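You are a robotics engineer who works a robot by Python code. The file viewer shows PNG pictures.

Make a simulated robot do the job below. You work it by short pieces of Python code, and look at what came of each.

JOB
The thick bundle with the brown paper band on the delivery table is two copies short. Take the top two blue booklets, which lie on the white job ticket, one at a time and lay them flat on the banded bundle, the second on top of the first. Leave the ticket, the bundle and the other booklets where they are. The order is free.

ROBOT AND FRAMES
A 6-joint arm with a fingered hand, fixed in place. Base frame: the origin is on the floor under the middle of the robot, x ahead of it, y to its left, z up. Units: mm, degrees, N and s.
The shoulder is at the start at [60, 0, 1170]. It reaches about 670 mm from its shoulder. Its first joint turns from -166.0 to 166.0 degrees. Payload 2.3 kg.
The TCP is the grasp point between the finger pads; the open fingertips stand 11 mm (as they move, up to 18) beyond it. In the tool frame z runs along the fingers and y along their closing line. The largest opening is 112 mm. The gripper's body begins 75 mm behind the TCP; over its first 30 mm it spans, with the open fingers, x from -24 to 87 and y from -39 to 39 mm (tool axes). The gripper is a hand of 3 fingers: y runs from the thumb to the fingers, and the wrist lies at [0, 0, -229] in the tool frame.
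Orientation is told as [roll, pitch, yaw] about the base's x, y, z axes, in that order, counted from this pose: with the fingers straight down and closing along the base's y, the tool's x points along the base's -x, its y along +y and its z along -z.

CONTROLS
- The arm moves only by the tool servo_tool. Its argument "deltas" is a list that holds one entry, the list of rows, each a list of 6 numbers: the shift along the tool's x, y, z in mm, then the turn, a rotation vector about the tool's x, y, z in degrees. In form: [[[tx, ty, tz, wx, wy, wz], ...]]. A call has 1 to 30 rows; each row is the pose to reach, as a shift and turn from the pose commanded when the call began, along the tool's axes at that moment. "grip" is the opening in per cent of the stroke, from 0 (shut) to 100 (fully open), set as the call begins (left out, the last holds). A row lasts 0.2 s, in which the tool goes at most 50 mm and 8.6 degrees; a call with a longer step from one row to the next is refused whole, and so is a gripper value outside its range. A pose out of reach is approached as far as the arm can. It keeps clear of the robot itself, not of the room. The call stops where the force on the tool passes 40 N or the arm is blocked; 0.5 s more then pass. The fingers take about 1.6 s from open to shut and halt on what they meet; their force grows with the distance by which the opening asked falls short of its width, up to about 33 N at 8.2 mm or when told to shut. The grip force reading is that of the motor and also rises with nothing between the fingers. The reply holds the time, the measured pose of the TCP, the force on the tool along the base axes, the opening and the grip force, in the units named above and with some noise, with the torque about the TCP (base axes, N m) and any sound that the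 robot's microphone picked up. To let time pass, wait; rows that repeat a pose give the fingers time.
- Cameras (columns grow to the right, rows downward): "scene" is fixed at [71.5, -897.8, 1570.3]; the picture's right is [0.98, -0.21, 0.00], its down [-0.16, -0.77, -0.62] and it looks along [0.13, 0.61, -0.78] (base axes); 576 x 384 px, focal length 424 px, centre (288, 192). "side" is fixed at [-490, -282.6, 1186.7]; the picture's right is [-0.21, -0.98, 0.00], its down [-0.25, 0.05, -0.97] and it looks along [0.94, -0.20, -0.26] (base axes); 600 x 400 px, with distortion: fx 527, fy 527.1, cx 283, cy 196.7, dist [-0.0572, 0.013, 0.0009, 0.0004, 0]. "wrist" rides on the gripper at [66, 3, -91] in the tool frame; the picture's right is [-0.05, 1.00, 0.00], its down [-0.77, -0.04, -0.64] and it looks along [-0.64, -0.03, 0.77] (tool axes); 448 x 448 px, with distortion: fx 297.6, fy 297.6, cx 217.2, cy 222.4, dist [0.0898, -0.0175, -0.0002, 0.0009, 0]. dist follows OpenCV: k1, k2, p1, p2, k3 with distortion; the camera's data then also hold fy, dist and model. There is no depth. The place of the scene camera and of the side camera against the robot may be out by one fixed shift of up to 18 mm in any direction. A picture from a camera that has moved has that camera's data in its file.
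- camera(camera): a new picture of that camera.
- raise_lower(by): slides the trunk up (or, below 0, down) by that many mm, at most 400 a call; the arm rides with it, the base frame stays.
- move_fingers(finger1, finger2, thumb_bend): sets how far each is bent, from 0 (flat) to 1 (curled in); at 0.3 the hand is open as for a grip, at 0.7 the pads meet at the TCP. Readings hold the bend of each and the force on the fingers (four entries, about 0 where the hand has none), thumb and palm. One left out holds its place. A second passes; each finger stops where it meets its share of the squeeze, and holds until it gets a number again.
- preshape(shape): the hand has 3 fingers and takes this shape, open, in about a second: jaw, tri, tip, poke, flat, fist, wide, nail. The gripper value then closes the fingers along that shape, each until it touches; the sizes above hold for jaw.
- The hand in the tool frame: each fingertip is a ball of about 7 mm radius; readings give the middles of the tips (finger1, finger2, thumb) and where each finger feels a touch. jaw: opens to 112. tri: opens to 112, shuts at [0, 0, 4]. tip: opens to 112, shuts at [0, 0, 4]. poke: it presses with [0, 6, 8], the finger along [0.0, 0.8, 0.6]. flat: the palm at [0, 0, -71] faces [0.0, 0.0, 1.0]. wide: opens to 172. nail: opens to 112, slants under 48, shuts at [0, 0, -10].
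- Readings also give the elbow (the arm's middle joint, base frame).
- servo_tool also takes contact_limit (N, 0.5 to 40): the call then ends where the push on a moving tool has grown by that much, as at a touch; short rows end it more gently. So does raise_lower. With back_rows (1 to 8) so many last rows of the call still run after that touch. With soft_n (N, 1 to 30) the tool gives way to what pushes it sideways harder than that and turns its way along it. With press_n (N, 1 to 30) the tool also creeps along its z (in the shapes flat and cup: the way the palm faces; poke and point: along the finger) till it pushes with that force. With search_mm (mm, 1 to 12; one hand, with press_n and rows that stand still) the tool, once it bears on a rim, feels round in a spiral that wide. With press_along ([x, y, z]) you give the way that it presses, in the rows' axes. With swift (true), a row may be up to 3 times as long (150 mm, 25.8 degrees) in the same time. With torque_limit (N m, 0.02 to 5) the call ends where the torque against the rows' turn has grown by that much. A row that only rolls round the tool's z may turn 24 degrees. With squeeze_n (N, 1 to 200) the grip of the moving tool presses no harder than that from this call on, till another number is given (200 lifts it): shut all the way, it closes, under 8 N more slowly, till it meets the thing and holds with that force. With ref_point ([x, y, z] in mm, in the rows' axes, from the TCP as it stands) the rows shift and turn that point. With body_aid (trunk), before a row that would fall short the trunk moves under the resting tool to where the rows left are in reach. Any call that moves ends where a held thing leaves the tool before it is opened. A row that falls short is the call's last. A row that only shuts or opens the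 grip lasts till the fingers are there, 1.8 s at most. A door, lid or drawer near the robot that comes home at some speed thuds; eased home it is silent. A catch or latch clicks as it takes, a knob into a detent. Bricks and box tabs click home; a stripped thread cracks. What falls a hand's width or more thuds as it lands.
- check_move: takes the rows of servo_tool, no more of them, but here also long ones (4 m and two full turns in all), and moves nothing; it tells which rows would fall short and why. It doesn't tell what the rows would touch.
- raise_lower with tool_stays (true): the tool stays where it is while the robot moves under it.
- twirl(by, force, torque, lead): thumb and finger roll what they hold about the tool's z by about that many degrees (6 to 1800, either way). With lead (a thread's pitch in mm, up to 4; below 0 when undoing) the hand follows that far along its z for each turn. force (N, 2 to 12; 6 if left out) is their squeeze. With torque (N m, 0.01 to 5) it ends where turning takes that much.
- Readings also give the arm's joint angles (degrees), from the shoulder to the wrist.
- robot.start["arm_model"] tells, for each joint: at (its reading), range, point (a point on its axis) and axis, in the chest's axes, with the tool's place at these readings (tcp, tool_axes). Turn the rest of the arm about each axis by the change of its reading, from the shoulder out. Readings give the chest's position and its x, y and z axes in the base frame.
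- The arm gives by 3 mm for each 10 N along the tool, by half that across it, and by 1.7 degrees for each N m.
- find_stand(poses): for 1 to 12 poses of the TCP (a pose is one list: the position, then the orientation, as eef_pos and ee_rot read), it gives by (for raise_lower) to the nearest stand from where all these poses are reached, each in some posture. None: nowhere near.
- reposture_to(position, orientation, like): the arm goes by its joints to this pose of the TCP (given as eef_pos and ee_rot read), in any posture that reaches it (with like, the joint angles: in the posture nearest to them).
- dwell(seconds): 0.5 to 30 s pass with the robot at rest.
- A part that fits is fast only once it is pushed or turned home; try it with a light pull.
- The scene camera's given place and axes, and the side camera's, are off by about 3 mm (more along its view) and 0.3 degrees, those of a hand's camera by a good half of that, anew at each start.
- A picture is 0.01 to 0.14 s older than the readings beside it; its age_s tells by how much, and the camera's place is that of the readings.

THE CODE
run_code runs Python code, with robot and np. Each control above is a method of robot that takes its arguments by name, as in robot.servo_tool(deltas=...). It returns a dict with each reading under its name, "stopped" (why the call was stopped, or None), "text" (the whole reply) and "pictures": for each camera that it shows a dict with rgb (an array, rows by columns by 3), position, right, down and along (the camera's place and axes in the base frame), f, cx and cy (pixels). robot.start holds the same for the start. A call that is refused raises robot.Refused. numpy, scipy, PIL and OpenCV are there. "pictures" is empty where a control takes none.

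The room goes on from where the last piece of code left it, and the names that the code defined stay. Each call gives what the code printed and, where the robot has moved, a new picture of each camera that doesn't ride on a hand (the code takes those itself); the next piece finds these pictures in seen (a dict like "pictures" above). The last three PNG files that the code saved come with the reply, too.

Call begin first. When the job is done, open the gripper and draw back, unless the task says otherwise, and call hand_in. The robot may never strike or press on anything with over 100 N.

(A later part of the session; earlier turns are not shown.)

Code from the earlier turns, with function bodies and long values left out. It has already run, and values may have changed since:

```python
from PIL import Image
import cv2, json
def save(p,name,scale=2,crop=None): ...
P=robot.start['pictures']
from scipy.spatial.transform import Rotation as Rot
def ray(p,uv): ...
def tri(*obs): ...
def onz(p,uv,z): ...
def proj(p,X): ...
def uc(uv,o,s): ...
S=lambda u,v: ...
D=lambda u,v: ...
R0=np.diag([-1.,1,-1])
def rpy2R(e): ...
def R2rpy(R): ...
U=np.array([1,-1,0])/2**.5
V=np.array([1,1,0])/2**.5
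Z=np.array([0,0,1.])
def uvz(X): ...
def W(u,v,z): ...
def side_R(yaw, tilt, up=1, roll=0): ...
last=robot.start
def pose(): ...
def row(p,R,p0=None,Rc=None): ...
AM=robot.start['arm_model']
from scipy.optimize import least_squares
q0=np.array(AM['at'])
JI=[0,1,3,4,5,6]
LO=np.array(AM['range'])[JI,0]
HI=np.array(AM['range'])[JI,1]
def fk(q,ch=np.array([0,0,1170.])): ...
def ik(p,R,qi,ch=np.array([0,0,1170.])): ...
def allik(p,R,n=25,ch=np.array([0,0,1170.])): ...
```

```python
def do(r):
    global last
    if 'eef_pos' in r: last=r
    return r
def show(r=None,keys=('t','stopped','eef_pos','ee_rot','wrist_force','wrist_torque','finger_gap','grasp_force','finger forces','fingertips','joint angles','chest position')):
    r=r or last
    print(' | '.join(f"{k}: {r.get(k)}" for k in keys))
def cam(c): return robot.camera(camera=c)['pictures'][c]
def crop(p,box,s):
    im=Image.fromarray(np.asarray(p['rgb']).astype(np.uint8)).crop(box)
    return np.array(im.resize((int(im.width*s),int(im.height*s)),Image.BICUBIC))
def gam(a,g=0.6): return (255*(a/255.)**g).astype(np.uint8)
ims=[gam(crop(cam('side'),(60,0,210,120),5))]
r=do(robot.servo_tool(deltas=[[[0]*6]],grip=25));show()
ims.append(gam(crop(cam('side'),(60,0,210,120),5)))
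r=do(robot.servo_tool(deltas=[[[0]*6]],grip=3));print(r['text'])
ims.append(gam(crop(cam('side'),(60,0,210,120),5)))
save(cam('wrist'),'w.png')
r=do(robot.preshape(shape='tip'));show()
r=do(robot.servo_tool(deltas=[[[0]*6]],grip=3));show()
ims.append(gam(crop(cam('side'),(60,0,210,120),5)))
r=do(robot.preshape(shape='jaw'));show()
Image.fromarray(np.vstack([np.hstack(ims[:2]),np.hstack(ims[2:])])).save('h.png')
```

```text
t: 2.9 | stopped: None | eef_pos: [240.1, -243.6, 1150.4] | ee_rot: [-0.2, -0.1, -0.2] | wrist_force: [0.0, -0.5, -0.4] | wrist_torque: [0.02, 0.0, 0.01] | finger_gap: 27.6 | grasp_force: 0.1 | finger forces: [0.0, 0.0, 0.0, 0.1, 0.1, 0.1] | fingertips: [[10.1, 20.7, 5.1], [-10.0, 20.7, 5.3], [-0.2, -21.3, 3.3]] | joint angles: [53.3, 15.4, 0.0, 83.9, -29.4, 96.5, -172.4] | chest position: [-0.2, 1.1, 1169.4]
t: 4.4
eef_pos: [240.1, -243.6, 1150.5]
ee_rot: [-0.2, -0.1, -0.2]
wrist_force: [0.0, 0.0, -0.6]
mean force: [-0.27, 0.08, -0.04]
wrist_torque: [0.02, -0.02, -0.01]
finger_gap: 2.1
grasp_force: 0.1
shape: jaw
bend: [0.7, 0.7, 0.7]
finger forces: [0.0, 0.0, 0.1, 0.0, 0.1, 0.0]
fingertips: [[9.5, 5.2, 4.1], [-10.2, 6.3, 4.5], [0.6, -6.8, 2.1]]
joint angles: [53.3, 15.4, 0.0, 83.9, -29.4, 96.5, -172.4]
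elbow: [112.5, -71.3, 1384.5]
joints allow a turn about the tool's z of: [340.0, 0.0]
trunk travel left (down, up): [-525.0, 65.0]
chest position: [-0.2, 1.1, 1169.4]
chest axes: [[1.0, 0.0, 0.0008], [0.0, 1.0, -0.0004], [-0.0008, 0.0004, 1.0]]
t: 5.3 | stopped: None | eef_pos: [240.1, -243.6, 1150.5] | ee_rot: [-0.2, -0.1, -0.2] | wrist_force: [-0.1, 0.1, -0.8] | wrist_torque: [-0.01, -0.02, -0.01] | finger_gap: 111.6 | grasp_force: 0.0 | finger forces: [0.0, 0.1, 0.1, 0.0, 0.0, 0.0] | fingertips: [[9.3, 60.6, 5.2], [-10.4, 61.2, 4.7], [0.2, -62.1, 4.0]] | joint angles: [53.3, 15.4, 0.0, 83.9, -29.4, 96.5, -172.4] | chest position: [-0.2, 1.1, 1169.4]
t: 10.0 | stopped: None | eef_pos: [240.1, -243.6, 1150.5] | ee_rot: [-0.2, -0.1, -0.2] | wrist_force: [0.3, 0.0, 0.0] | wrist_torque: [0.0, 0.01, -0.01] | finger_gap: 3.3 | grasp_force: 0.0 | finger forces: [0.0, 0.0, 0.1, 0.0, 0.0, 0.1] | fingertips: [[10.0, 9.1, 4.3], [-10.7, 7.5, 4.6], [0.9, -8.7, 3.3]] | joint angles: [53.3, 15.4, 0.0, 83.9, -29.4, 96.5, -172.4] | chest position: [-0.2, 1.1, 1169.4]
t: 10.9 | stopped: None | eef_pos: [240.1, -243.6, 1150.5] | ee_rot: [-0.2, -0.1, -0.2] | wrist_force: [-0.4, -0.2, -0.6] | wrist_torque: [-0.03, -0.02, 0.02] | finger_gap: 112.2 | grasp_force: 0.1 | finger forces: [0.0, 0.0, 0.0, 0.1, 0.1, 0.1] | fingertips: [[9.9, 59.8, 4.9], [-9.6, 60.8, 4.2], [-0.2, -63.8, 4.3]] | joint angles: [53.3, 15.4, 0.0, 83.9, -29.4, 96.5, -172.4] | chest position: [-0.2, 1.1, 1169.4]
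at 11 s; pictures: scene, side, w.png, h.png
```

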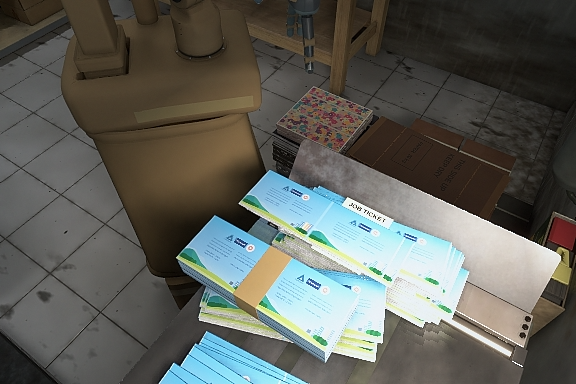

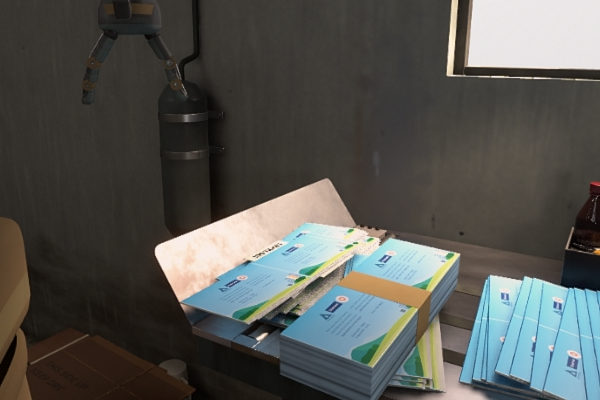

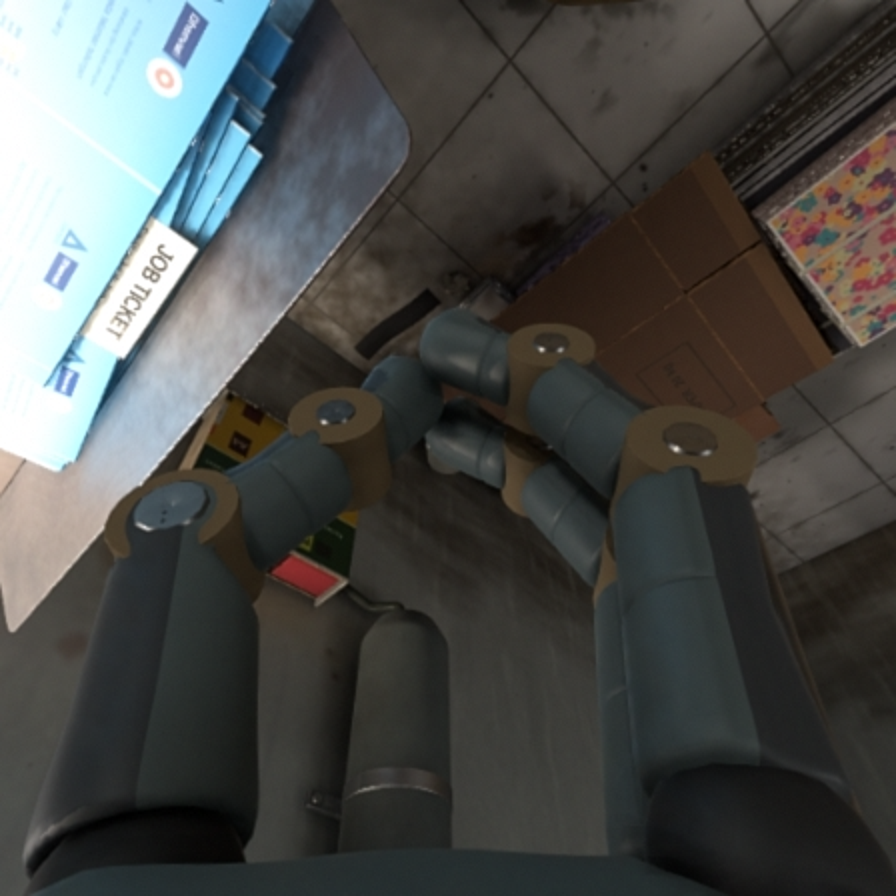

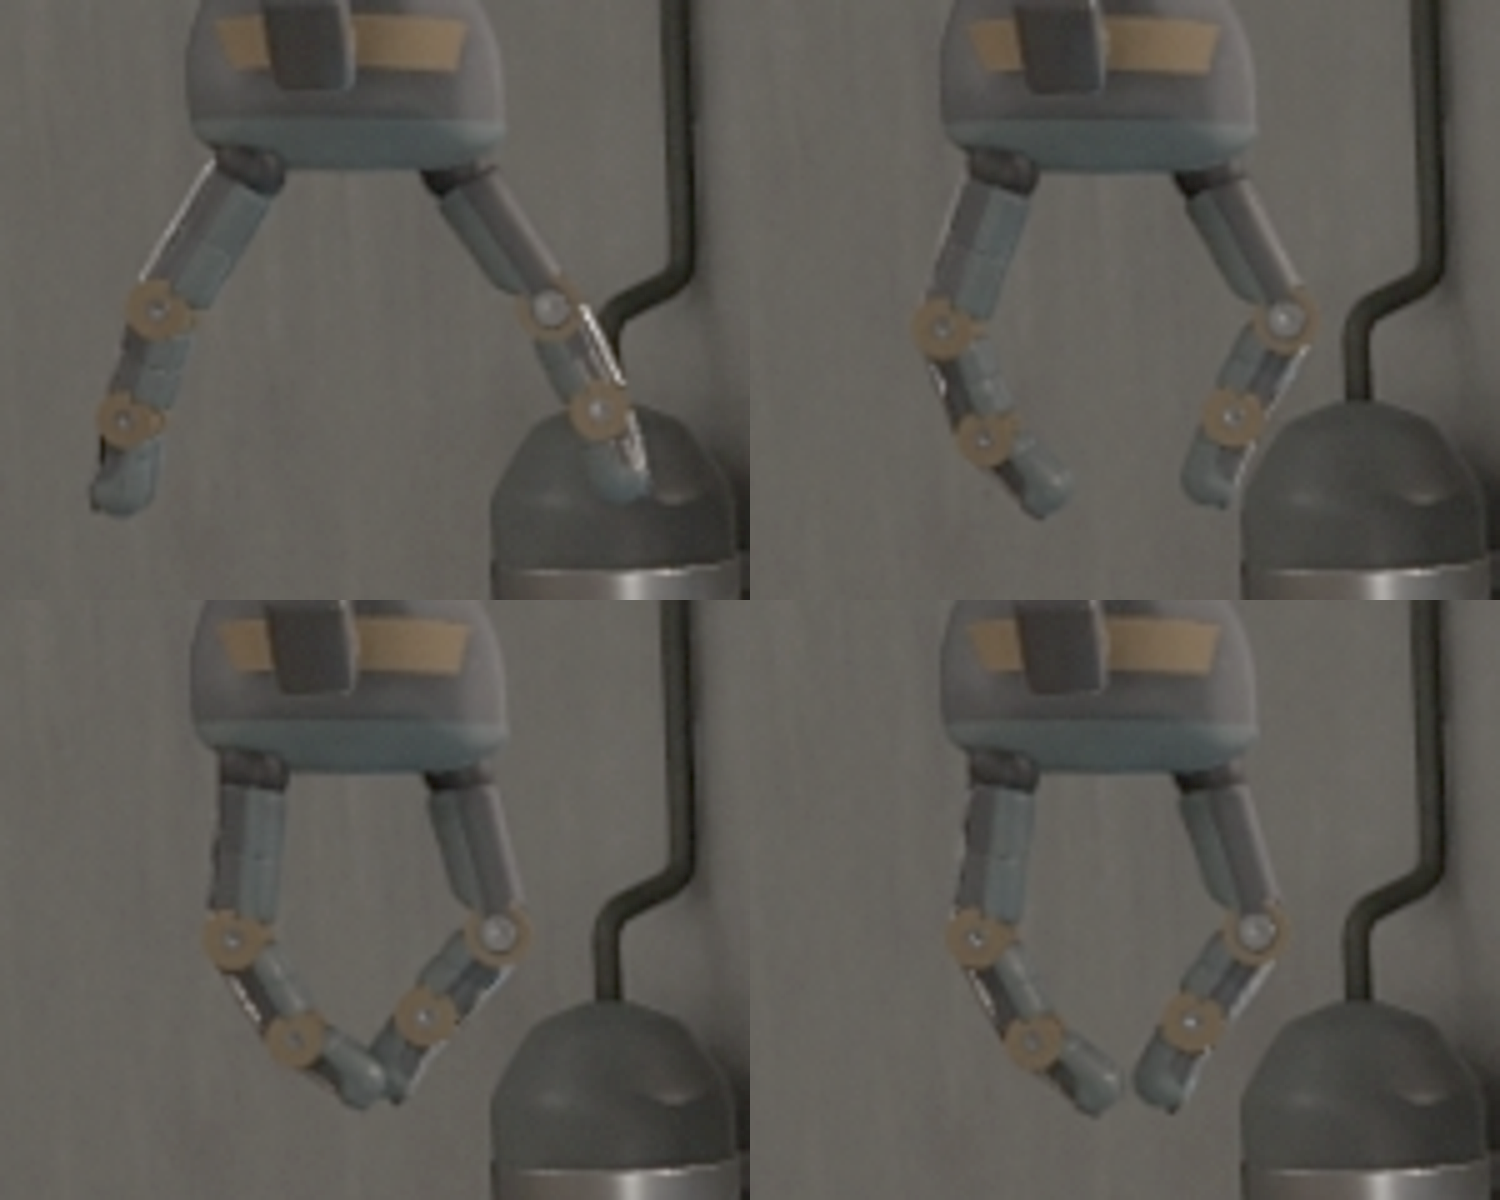

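```python
keyp={'pre':(W(260,-144,871),0),'pick':(W(335,-144,871),0),'lift':(W(320,-144,990),-10),'over':(W(285,-312,990),-10),'place':(W(285,-312,890),-4),'back':(W(235,-312,880),-4)}
for dz in (-100,-150,-200,-250,-300):
    ch=np.array([0,0,1170.+dz]);print('dz',dz)
    for n,(p,t) in keyp.items():
        R=side_R(-45,t,-1)
        out=[]
        for qi in ([120,80,80,-37,-100,-150],[120,80,80,67,100,-50]):
            q,e=ik(p,R,np.array(qi,float),ch);out.append((q.round(0).tolist(),round(e,1)))
        print('  ',n,out)
ps=[list(map(float,list(p)+list(R2rpy(side_R(-45,t,-1))))) for p,t in keyp.values()]
print(robot.find_stand(poses=ps)['text'])
for n,x in zip(keyp,ps): print(n,robot.find_stand(poses=[x])['text'])
```

```text
dz -100
   pre [([139.0, 80.0, 120.0, -59.0, -108.0, -165.0], np.float64(0.0)), ([139.0, 80.0, 120.0, 52.0, 108.0, -54.0], np.float64(0.0))]
   pick [([116.0, 80.0, 117.0, -33.0, -117.0, -157.0], np.float64(0.0)), ([116.0, 80.0, 117.0, 68.0, 117.0, -56.0], np.float64(0.0))]
   lift [([120.0, 59.0, 134.0, -30.0, -130.0, -146.0], np.float64(0.0)), ([120.0, 59.0, 134.0, 56.0, 130.0, -59.0], np.float64(0.0))]
   over [([132.0, 70.0, 81.0, -42.0, -120.0, -109.0], np.float64(0.0)), ([132.0, 70.0, 81.0, 56.0, 120.0, -12.0], np.float64(0.0))]
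   place [([133.0, 88.0, 64.0, -49.0, -113.0, -115.0], np.float64(0.0)), ([133.0, 88.0, 64.0, 57.0, 113.0, -9.0], np.float64(0.0))]
   back [([141.0, 91.0, 60.0, -53.0, -119.0, -111.0], np.float64(0.0)), ([141.0, 91.0, 60.0, 47.0, 119.0, -11.0], np.float64(0.0))]
dz -150
   pre [([139.0, 67.0, 131.0, -59.0, -108.0, -163.0], np.float64(0.0)), ([139.0, 67.0, 131.0, 52.0, 108.0, -52.0], np.float64(0.0))]
   pick [([116.0, 67.0, 128.0, -33.0, -116.0, -155.0], np.float64(0.0)), ([116.0, 67.0, 128.0, 69.0, 116.0, -53.0], np.float64(0.0))]
   lift [([120.0, 44.0, 141.0, -31.0, -126.0, -140.0], np.float64(0.0)), ([120.0, 44.0, 141.0, 60.0, 126.0, -49.0], np.float64(0.0))]
   over [([132.0, 60.0, 87.0, -42.0, -120.0, -105.0], np.float64(0.0)), ([132.0, 60.0, 87.0, 57.0, 120.0, -7.0], np.float64(0.0))]
   place [([133.0, 76.0, 76.0, -49.0, -113.0, -115.0], np.float64(0.0)), ([133.0, 76.0, 76.0, 57.0, 113.0, -9.0], np.float64(0.0))]
   back [([141.0, 79.0, 73.0, -53.0, -119.0, -112.0], np.float64(0.0)), ([141.0, 79.0, 73.0, 47.0, 119.0, -12.0], np.float64(0.0))]
dz -200
   pre [([139.0, 53.0, 139.0, -59.0, -108.0, -157.0], np.float64(0.0)), ([139.0, 53.0, 139.0, 52.0, 109.0, -47.0], np.float64(0.0))]
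   pick [([116.0, 53.0, 136.0, -34.0, -114.0, -151.0], np.float64(0.0)), ([116.0, 53.0, 136.0, 71.0, 114.0, -46.0], np.float64(0.0))]
   lift [([120.0, 29.0, 144.0, -32.0, -121.0, -131.0], np.float64(0.0)), ([120.0, 29.0, 144.0, 65.0, 121.0, -35.0], np.float64(0.0))]
   over [([132.0, 51.0, 89.0, -42.0, -118.0, -100.0], np.float64(0.0)), ([132.0, 51.0, 89.0, 59.0, 118.0, 1.0], np.float64(0.0))]
   place [([133.0, 65.0, 84.0, -49.0, -113.0, -112.0], np.float64(0.0)), ([133.0, 65.0, 84.0, 57.0, 113.0, -6.0], np.float64(0.0))]
   back [([141.0, 67.0, 82.0, -53.0, -119.0, -109.0], np.float64(0.0)), ([141.0, 67.0, 82.0, 47.0, 119.0, -10.0], np.float64(0.0))]
dz -250
   pre [([139.0, 38.0, 144.0, -58.0, -109.0, -146.0], np.float64(0.0)), ([139.0, 38.0, 144.0, 51.0, 109.0, -37.0], np.float64(0.0))]
   pick [([116.0, 38.0, 141.0, -36.0, -109.0, -144.0], np.float64(0.0)), ([116.0, 38.0, 141.0, 73.0, 109.0, -35.0], np.float64(0.0))]
   lift [([120.0, 14.0, 143.0, -34.0, -115.0, -121.0], np.float64(0.0)), ([120.0, 14.0, 143.0, 70.0, 115.0, -16.0], np.float64(0.0))]
   over [([132.0, 43.0, 89.0, -42.0, -116.0, -93.0], np.float64(0.0)), ([132.0, 43.0, 89.0, 60.0, 116.0, 10.0], np.float64(0.0))]
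   place [([133.0, 55.0, 88.0, -49.0, -112.0, -107.0], np.float64(0.0)), ([133.0, 55.0, 88.0, 57.0, 112.0, -0.0], np.float64(0.0))]
   back [([141.0, 57.0, 87.0, -52.0, -119.0, -104.0], np.float64(0.0)), ([141.0, 57.0, 87.0, 47.0, 119.0, -5.0], np.float64(0.0))]
dz -300
   pre [([139.0, 22.0, 146.0, -58.0, -111.0, -132.0], np.float64(0.0)), ([139.0, 22.0, 146.0, 51.0, 111.0, -24.0], np.float64(0.0))]
   pick [([116.0, 23.0, 143.0, -39.0, -103.0, -134.0], np.float64(0.0)), ([116.0, 23.0, 143.0, 76.0, 103.0, -19.0], np.float64(0.0))]
   lift [([120.0, 2.0, 139.0, -37.0, -107.0, -109.0], np.float64(0.0)), ([120.0, 2.0, 139.0, 74.0, 107.0, 2.0], np.float64(0.0))]
   over [([132.0, 36.0, 86.0, -43.0, -114.0, -84.0], np.float64(0.0)), ([132.0, 36.0, 86.0, 62.0, 114.0, 21.0], np.float64(0.0))]
   place [([133.0, 47.0, 90.0, -49.0, -111.0, -100.0], np.float64(0.0)), ([133.0, 47.0, 90.0, 58.0, 111.0, 8.0], np.float64(0.0))]
   back [([141.0, 49.0, 89.0, -51.0, -120.0, -97.0], np.float64(0.0)), ([141.0, 49.0, 89.0, 48.0, 120.0, 2.0], np.float64(0.0))]
by: -300.0
pre by: 0.0
pick by: 0.0
lift by: 0.0
over by: -200.0
place by: -300.0
back by: -300.0
at 11 s; pictures: scene, side
```

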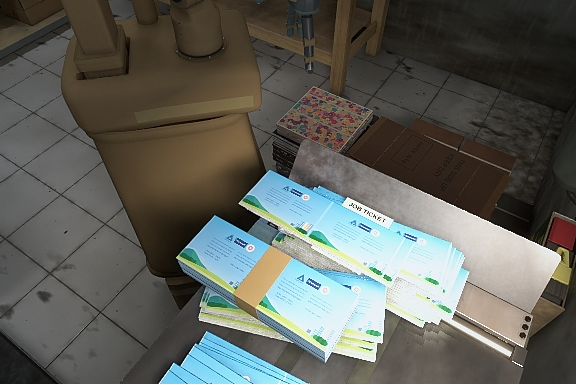

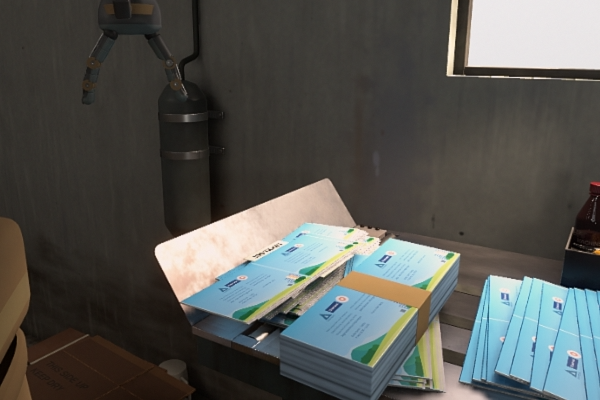

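```python
def curq(): return np.array(last['joint angles'])[JI]
def curch(): return np.array(last['chest position'],float)
def jpath(p,R,qi=None,step=25,ang=6):
    ch=curch();qa=curq()
    qb,e=ik(p,R,qa if qi is None else np.array(qi,float),ch)
    p0,Rc=pose(); pa,Ra,_=fk(qa,ch)
    for n in range(2,90):
        ps=[fk(qa+(qb-qa)*k/n,ch) for k in range(n+1)]
        if max(np.linalg.norm(ps[k+1][0]-ps[k][0]) for k in range(n))<step and max(np.degrees(Rot.from_matrix(ps[k].__getitem__(1).T@ps[k+1][1]).magnitude()) for k in range(n))<ang: break
    return qb,e,ps[1:]
Rt=side_R(-45,35,-1);pt=W(300,-150,1120)
qb,e,ps=jpath(pt,Rt,[100,30,120,40,110,-80])
print(qb.round(0),e,len(ps))
for a,b,c in ps[::2]: print(a.round(0),c[4].round(0),c[2].round(0),R2rpy(b).round(0))
rows=[row(a,b) for a,b,c in ps]
print(robot.check_move(deltas=[rows[:30]])['text'])
```

```text
[115.   5. 136.  63.  60.  33.] 1.1769240970414284e-13 55
[ 240. -242. 1146.] [ 237. -245. 1375.] [ 113.  -72. 1382.] [ 1. -1. -5.]
[ 238. -240. 1142.] [ 226. -251. 1370.] [ 109.  -73. 1383.] [  3.  -2. -15.]
[ 236. -238. 1138.] [ 215. -255. 1365.] [ 105.  -73. 1384.] [  6.  -3. -25.]
[ 234. -236. 1134.] [ 204. -259. 1360.] [ 102.  -74. 1384.] [  9.  -3. -35.]
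[ 232. -235. 1131.] [ 193. -263. 1355.] [  98.  -74. 1385.] [ 12.  -2. -45.]
[ 231. -234. 1129.] [ 181. -266. 1350.] [  95.  -74. 1385.] [ 15.  -1. -55.]
[ 230. -234. 1127.] [ 170. -268. 1345.] [  91.  -74. 1386.] [ 17.   1. -65.]
[ 229. -234. 1125.] [ 158. -269. 1340.] [  88.  -73. 1386.] [ 20.   4. -75.]
[ 228. -235. 1124.] [ 147. -270. 1335.] [  84.  -73. 1387.] [ 21.   8. -85.]
[ 227. -237. 1124.] [ 135. -271. 1330.] [  81.  -72. 1387.] [ 23.  11. -95.]
[ 225. -239. 1123.] [ 124. -270. 1326.] [  78.  -72. 1388.] [  23.   16. -105.]
[ 224. -242. 1123.] [ 113. -270. 1321.] [  75.  -71. 1388.] [  23.   20. -115.]
[ 222. -245. 1123.] [ 102. -268. 1316.] [  72.  -70. 1389.] [  21.   25. -126.]
[ 219. -249. 1123.] [  91. -266. 1311.] [  69.  -69. 1389.] [  19.   29. -137.]
[ 216. -253. 1123.] [  80. -263. 1307.] [  66.  -67. 1390.] [  16.   34. -149.]
[ 213. -258. 1124.] [  69. -260. 1302.] [  63.  -66. 1390.] [  11.   37. -162.]
[ 209. -263. 1124.] [  59. -256. 1297.] [  60.  -65. 1391.] [   5.   41. -175.]
[ 204. -269. 1125.] [  49. -252. 1293.] [  58.  -63. 1391.] [ -3.  43. 170.]
[ 198. -275. 1125.] [  40. -247. 1288.] [  56.  -61. 1392.] [-11.  43. 155.]
[ 191. -281. 1126.] [  31. -242. 1284.] [  53.  -60. 1392.] [-19.  43. 139.]
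[ 183. -287. 1126.] [  22. -236. 1280.] [  51.  -58. 1393.] [-28.  41. 124.]
[ 175. -292. 1126.] [  13. -230. 1275.] [  49.  -56. 1393.] [-35.  37. 110.]
[ 166. -298. 1126.] [   6. -223. 1271.] [  47.  -54. 1393.] [-41.  33.  97.]
[ 155. -303. 1125.] [  -2. -217. 1267.] [  46.  -52. 1394.] [-46.  27.  85.]
[ 144. -308. 1124.] [  -9. -209. 1263.] [  44.  -50. 1394.] [-50.  21.  74.]
[ 132. -312. 1123.] [ -15. -202. 1259.] [  43.  -48. 1394.] [-52.  14.  64.]
[ 119. -316. 1122.] [ -21. -194. 1255.] [  42.  -45. 1395.] [-54.   7.  54.]
[ 106. -318. 1120.] [ -26. -186. 1251.] [  40.  -43. 1395.] [-55.   0.  45.]
every row is in reach
fingertips at the last pose, as now bent (base frame): [[243.0, -309.0, 1137.0], [228.0, -316.0, 1125.0], [199.0, -196.0, 1108.0]]
at 11 s; pictures: scene, side
```

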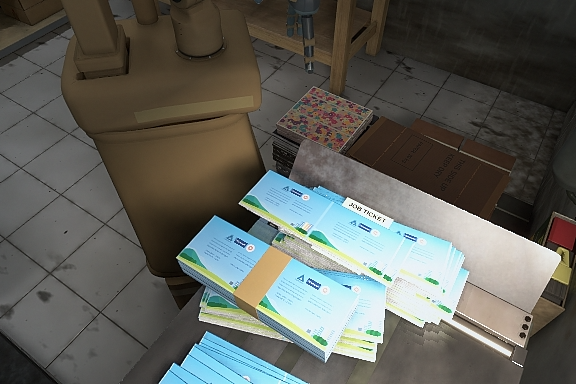

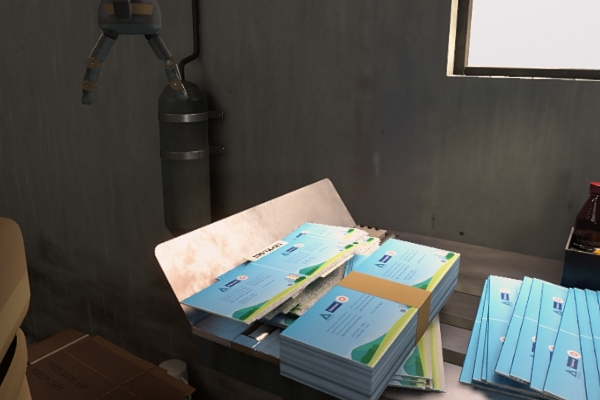

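```python
def runposes(pl,n=30,**kw):
    for i in range(0,len(pl),n):
        rows=[row(a[0],a[1]) for a in pl[i:i+n]]
        r=do(robot.servo_tool(deltas=[rows],**kw))
        if r['stopped']: print('STOP',r['stopped']);break
    return r
WP=[]
for i in range(0,55,14):
    r=runposes(ps[i:i+14]);show(keys=('stopped','eef_pos','ee_rot','joint angles','chest position'))
    if r['stopped']: break
    do(robot.dwell(seconds=0.5));WP.append(cam('wrist'))
Image.fromarray(np.vstack([np.hstack([crop(w,(0,0,448,448),1.6) for w in WP[:2]]),np.hstack([crop(w,(0,0,448,448),1.6) for w in WP[2:4]])])).save('w.png')
```

```text
stopped: None | eef_pos: [228.9, -233.1, 1124.6] | ee_rot: [18.5, 2.6, -70.4] | joint angles: [68.5, 12.6, 0.0, 97.5, -5.8, 86.5, -119.2] | chest position: [-0.4, 1.1, 1169.4]
stopped: None | eef_pos: [218.0, -251.3, 1124.9] | ee_rot: [17.8, 31.8, -142.9] | joint angles: [84.4, 10.1, 0.0, 110.3, 18.0, 77.8, -67.3] | chest position: [-0.6, 1.1, 1169.4]
stopped: None | eef_pos: [181.1, -290.9, 1124.6] | ee_rot: [-31.2, 39.1, 116.9] | joint angles: [99.6, 7.4, 0.0, 123.6, 41.6, 68.1, -14.7] | chest position: [-1.5, 1.3, 1169.6]
stopped: None | eef_pos: [105.2, -316.8, 1121.1] | ee_rot: [-55.0, -0.2, 44.9] | joint angles: [114.9, 4.0, 0.0, 136.3, 62.8, 60.2, 33.9] | chest position: [-1.6, 1.4, 1169.6]
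at 26 s; pictures: scene, side, w.png
```

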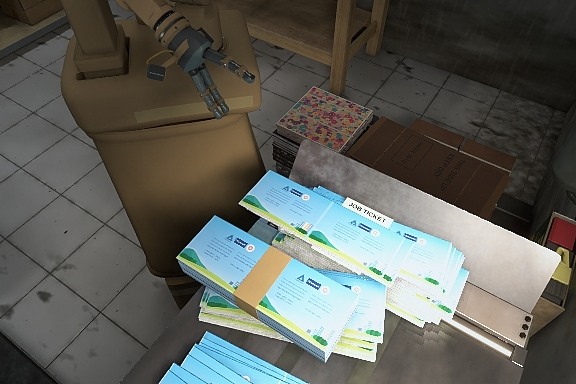

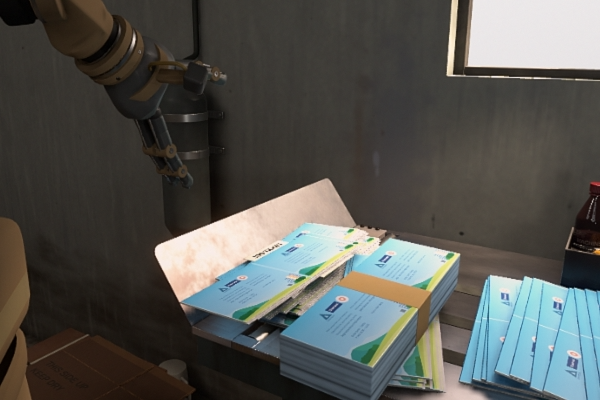

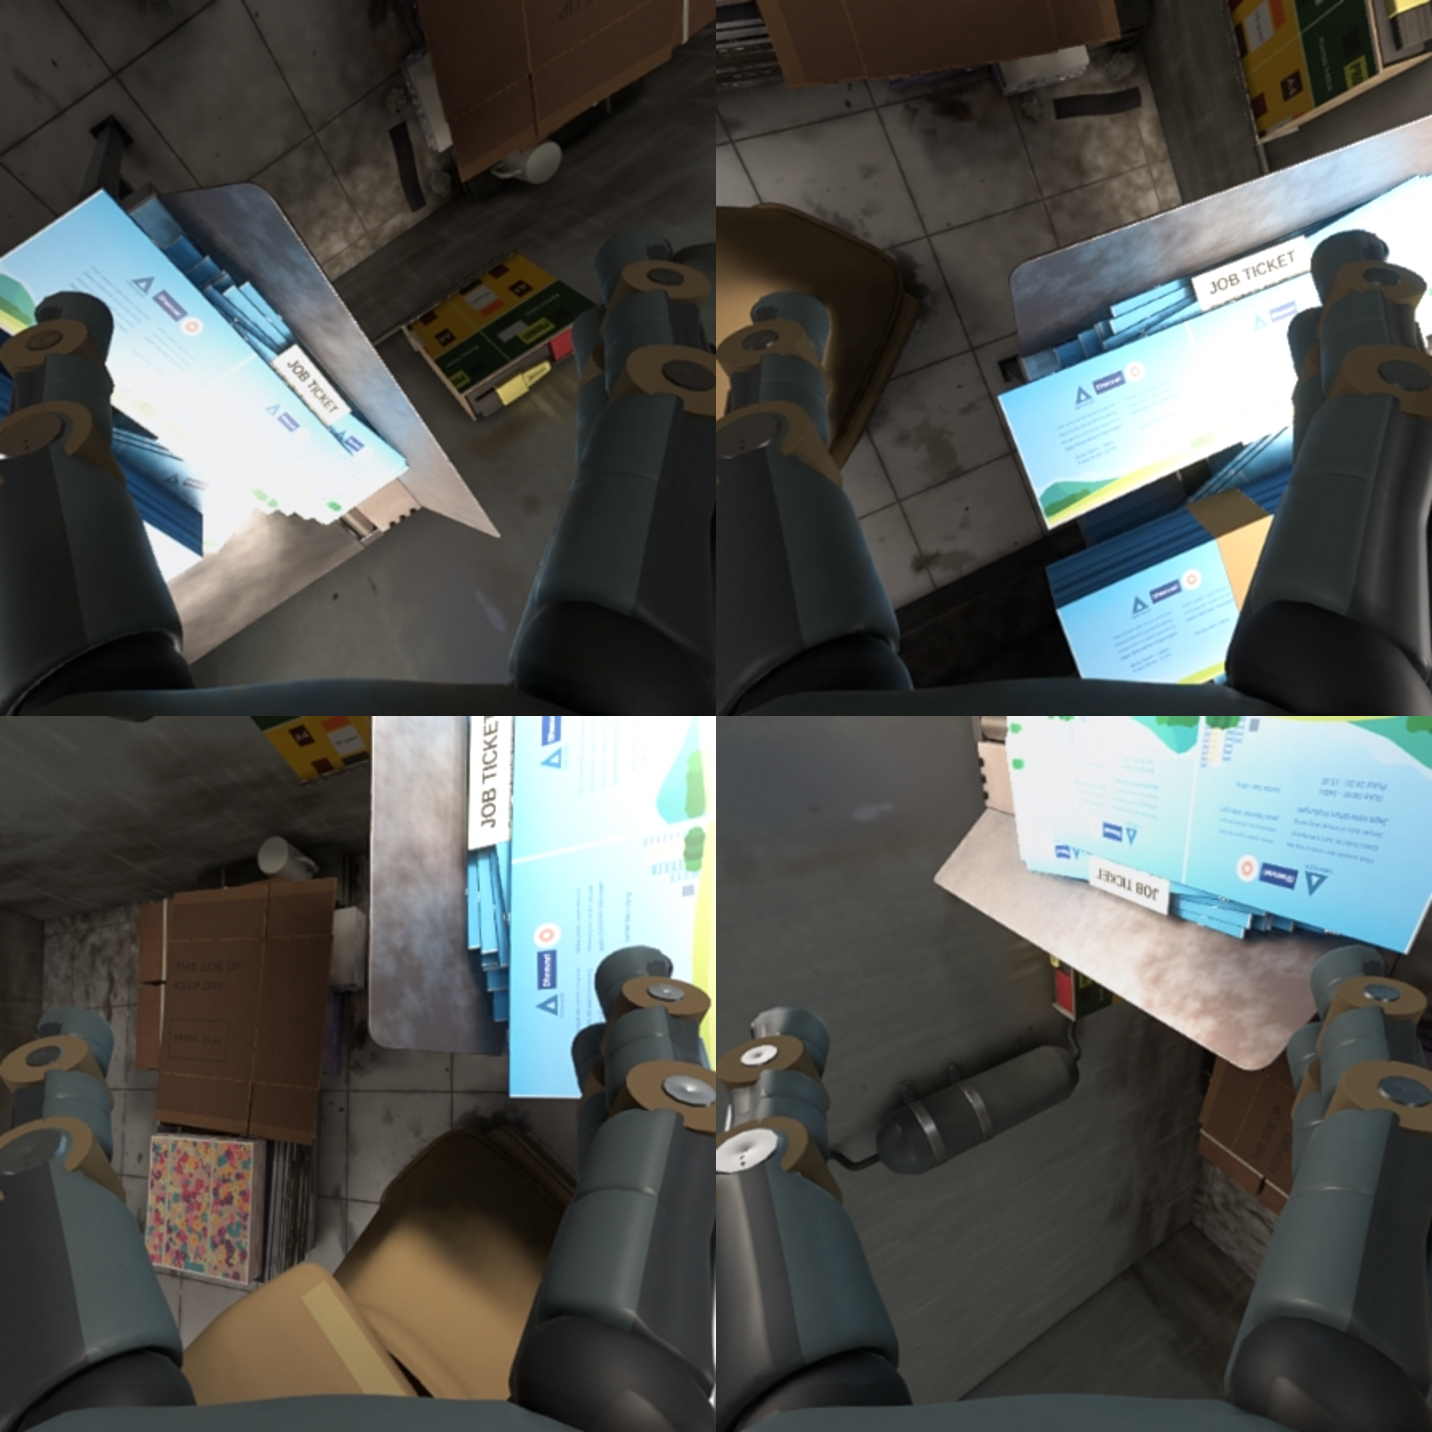

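```python
def Q(k,u,v): return (WP[k],uc((u-(716 if k%2 else 0),v-(716 if k>1 else 0)),(0,0),1.6))
for n,obs,ref in [('A',[Q(0,103,188),Q(1,997,395),Q(2,510,1097),Q(3,1408,953)],[159.3,-283.7,870.6]),
  ('logo1',[Q(0,192,326),Q(1,1134,371),Q(2,546,936),Q(3,1247,868)],[218,-374.8,873.2]),
  ('tick1',[Q(0,296,345),Q(1,1191,279),Q(2,469,849),Q(3,1168,914)],[304,-389.2,870.4])]:
    X,e=tri(*obs);print(n,X,e,uvz(X),'shift',(X-ref).round(1))
print('B',uvz(onz(*Q(1,1048,529),872)),'E',uvz(onz(*Q(1,1056,610),884)))
```

```text
A [ 167.2 -286.4  881.1] [2.0, 2.4, 1.8, 2.6] [320.7 -84.3 881.1] shift [ 7.9 -2.7 10.5]
logo1 [ 226.8 -378.3  883.6] [2.5, 2.6, 2.3, 3.1] [ 427.9 -107.1  883.6] shift [ 8.8 -3.5 10.4]
tick1 [ 314.2 -392.6  877.9] [2.1, 2.8, 2.9, 2.2] [499.8 -55.4 877.9] shift [10.2 -3.4  7.5]
B [ 318.7 -202.7  872. ] E [ 302.1 -260.2  884. ]
at 26 s; pictures: none, as the robot has not moved
```

```python
SH=np.array([8.5,-3,10.])
from scipy.spatial.transform import Slerp
def lin(p,R=None,step=20,ang=4,hold=0):
    p0,Rc=pose();R=Rc if R is None else R;p=np.array(p,float)
    rv=Rot.from_matrix(Rc.T@R).as_rotvec()
    n=max(1,int(np.ceil(max(np.linalg.norm(p-p0)/step,np.degrees(np.linalg.norm(rv))/ang))))
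    return [(p0+(p-p0)*k/n,Rc@Rot.from_rotvec(rv*k/n).as_matrix()) for k in range(1,n+1)]+[(p,R)]*hold
def chk(pl):
    t=robot.check_move(deltas=[[row(a[0],a[1]) for a in pl[:30]]])['text'].split('\n')[0];return t
def st():
    p,R=pose();z=R[:,2]
    print('t',last['t'],'uvz',uvz(p),'yaw %.1f tilt %.1f roll %.1f'%(np.degrees(np.arctan2(z[1],z[0])),-np.degrees(np.arcsin(z[2])),np.degrees(np.arcsin(R[2,0]))),'F',uvz(last.get('mean force',last['wrist_force'])),'T',np.round([np.dot(last['wrist_torque'],a) for a in (U,V,Z)],3),'gap',last['finger_gap'],'gf',last['grasp_force'],'ff',last['finger forces'],'q',last['joint angles'],'ch',last['chest position'][2],'stop',last['stopped'])
def go(p,R=None,step=20,ang=4,hold=0,**kw):
    pl=lin(p,R,step,ang,hold);t=chk(pl)
    if 'every row' not in t: print('NOT RUN:',t);return None
    r=runposes(pl,**kw);st();return r
do(robot.raise_lower(by=-100));st()
go(W(255,-140,990),side_R(-45,5,-1),grip=45)
```

```text
t 27.5 uvz [ 297.7 -149.3 1021.8] yaw -45.0 tilt 35.1 roll 0.0 F [-0.1 -0.1 -0.4] T [ 0.014 -0.    -0.02 ] gap 111.7 gf 0.0 ff [0.1, 0.0, 0.0, 0.0, 0.0, 0.1] q [114.8, 4.0, 0.0, 136.5, 63.0, 60.0, 33.6] ch 1071.7 stop None
t 29.5 uvz [ 256.  -139.5  989.5] yaw -45.0 tilt 4.8 roll 0.1 F [ 0.2 -0.6  0.5] T [-0.007 -0.021 -0.02 ] gap 49.5 gf 0.1 ff [0.0, 0.0, 0.0, 0.0, 0.0, 0.0] q [139.0, 41.6, 0.0, 144.4, 54.7, 102.2, -37.9] ch 1071.7 stop None
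at 29 s; pictures: scene, side
```

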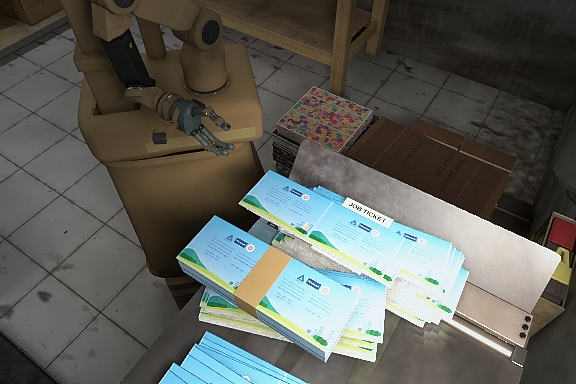

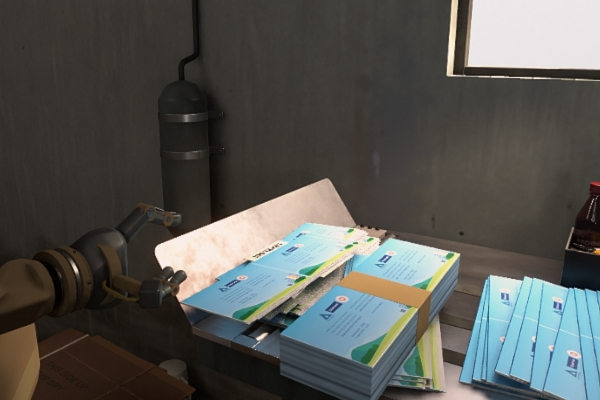

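```python
go(W(275,-140,990),side_R(-45,0,-1))
do(robot.raise_lower(by=-80));st()
do(robot.dwell(seconds=0.5));WA=cam('wrist')
go(W(275,-140,865),side_R(-45,0,-1))
do(robot.dwell(seconds=0.5));WB=cam('wrist')
def rot(a): return np.ascontiguousarray(np.rot90(a,-1))
Image.fromarray(rot(crop(WA,(0,0,448,448),2.5))).save('wa.png')
Image.fromarray(rot(crop(WB,(0,0,448,448),2.5))).save('wb.png')
```

```text
t 30.2 uvz [ 275.8 -139.7  989.9] yaw -44.8 tilt 0.2 roll -0.0 F [-0.5  0.5  0.4] T [-0.028  0.014  0.   ] gap 50.1 gf 0.1 ff [0.0, 0.0, 0.0, 0.0, 0.0, 0.1] q [133.4, 47.2, 0.0, 142.5, 56.2, 109.5, -45.1] ch 1071.7 stop None
t 31.7 uvz [ 275.3 -139.9  911.8] yaw -44.8 tilt 0.3 roll -0.0 F [ 0.3  0.1 -0.1] T [-0.035 -0.049  0.   ] gap 50.1 gf 0.1 ff [0.0, 0.0, 0.0, 0.1, 0.1, 0.0] q [133.6, 47.0, 0.0, 142.6, 56.2, 109.3, -44.8] ch 990.9 stop None
t 33.2 uvz [ 275.9 -139.7  861.7] yaw -44.9 tilt -0.2 roll 0.0 F [-0.2 -0.2 -0.2] T [ 0.014  0.014 -0.04 ] gap 50.1 gf 0.0 ff [0.0, 0.0, 0.0, 0.0, 0.0, 0.0] q [133.6, 61.8, 0.0, 135.5, 55.5, 110.3, -52.9] ch 990.9 stop None
at 34 s; pictures: scene, side, wa.png, wb.png
```

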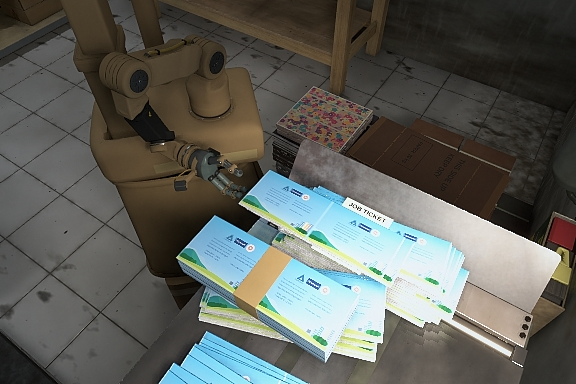

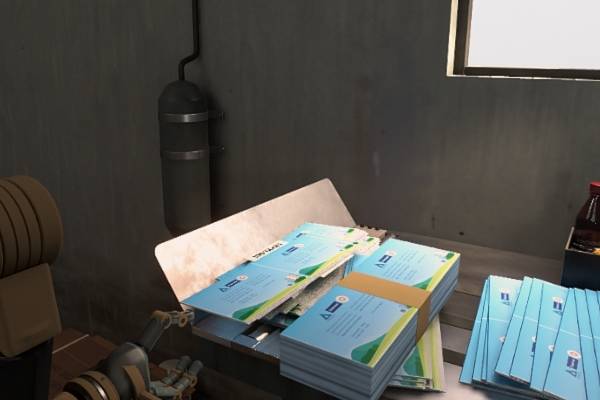

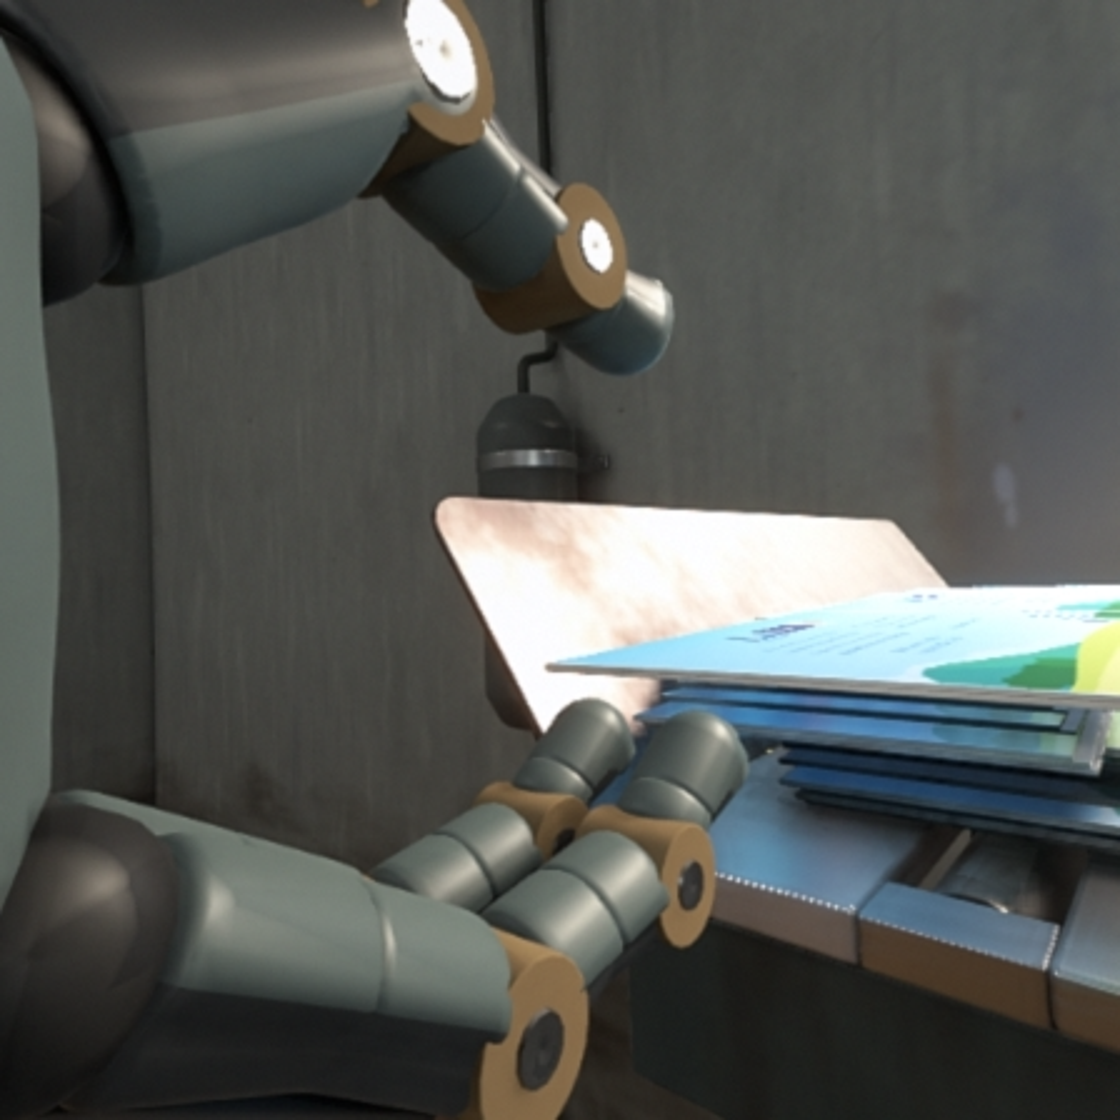

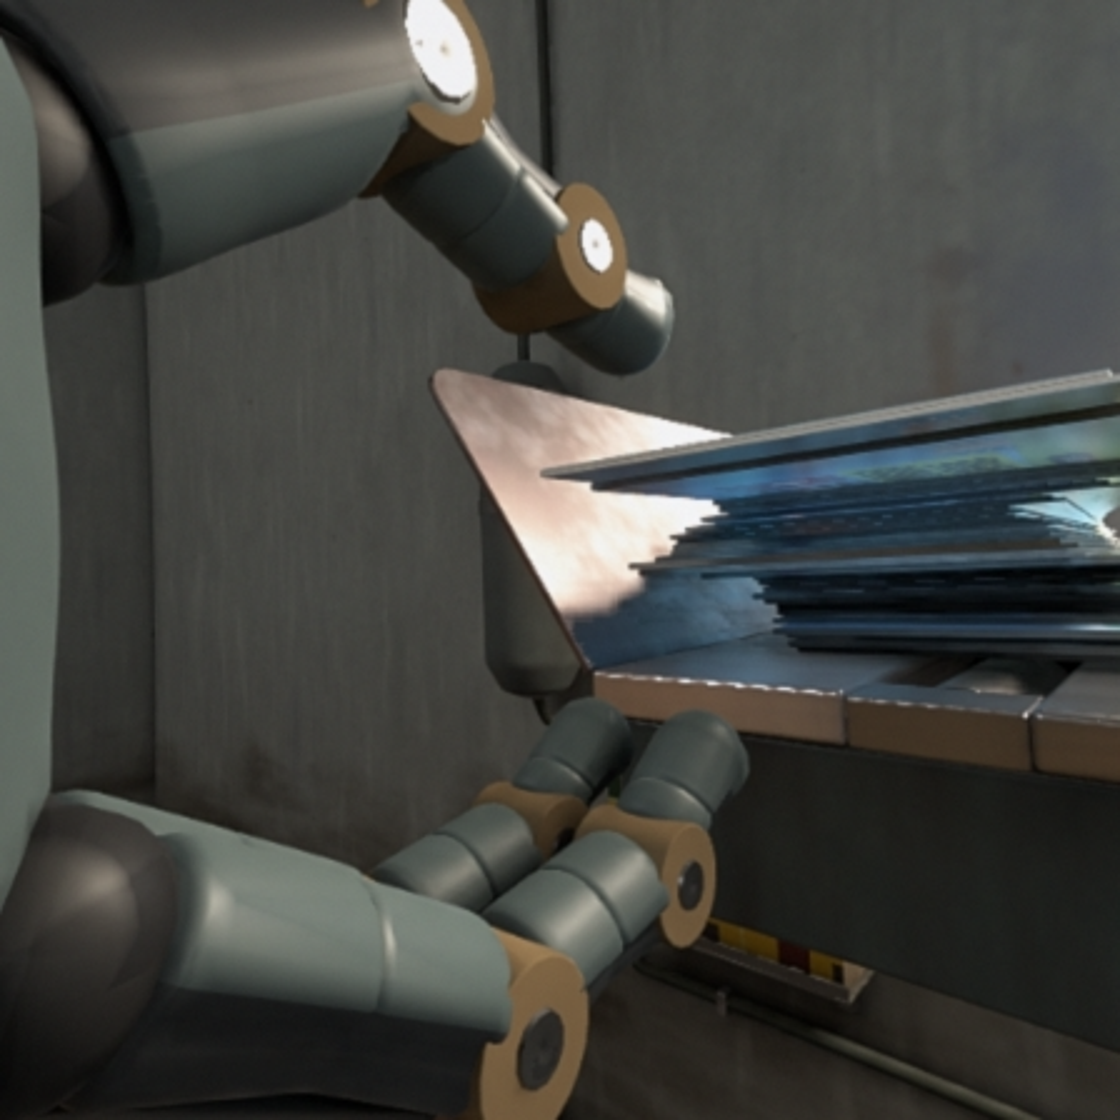

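```python
def RQ(w,x,y,s=2.5): return (w,uc((y,448*s-1-x),(0,0),s))
def onplane(obs,n,d):
    o,v=ray(*obs);return o+v*(d-o@n)/(v@n)
X,e=tri(RQ(WA,547,667),RQ(WB,541,473),Q(1,997,395),Q(2,510,1097),Q(3,1408,953),Q(0,103,188));print('A',uvz(X),e)
X,e=tri(RQ(WA,547,667),RQ(WB,541,473));print('A',uvz(X),e)
for n,o,v in [('A',RQ(WA,547,667),-85),('A',RQ(WB,541,473),-85),('A2',RQ(WB,591,488),-85),('Btop',RQ(WB,1109,370),-197),('Bbot',RQ(WB,1110,380),-197)]:
    print(n,uvz(onplane(o,V,v)))
for n,o in [('top',RQ(WA,900,681)),('bot',RQ(WA,900,693))]: print(n,uvz(onplane(o,U,321)))
print('table',tri(RQ(WA,860,910),RQ(WB,845,692)),uvz(tri(RQ(WA,860,910),RQ(WB,845,692))[0]))
# fingertips as the camera sees them
p,R=pose()
for t in last['fingertips']:
    uv=proj(WB,p+R@np.array(t))[0];print(t,(1119-(uv[1]+.5)*2.5+.5).round(0),((uv[0]+.5)*2.5-.5).round(0))
Image.fromarray(rot(gam(crop(WB,(130,0,250,260),6),0.6))).save('wb.png')
Image.fromarray(rot(gam(crop(WA,(220,0,340,260),6),0.8))).save('wa.png')
```

```text
A [321.1 -84.9 883.5] [1.0, 2.3, 3.3, 1.8, 2.0, 2.6]
A [321.1 -86.9 884. ] [0.6, 0.6]
A [322.3 -85.  883.7]
A [324.3 -85.  884.4]
A2 [344.5 -85.  881.9]
Btop [ 308.3 -197.   884.1]
Bbot [ 309.1 -197.   883. ]
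top [ 321.  -166.3  886.7]
bot [ 321.  -166.2  884.6]
table (array([ 146.4, -352.8,  831.5]), [0.2, 0.2]) [ 353.  -145.9  831.5]
[10.0, 31.5, 3.5] 687.0 780.0
[-10.3, 32.4, 4.0] 577.0 764.0
[-0.2, -32.7, 3.8] 613.0 348.0
at 34 s; pictures: wb.png, wa.png
```

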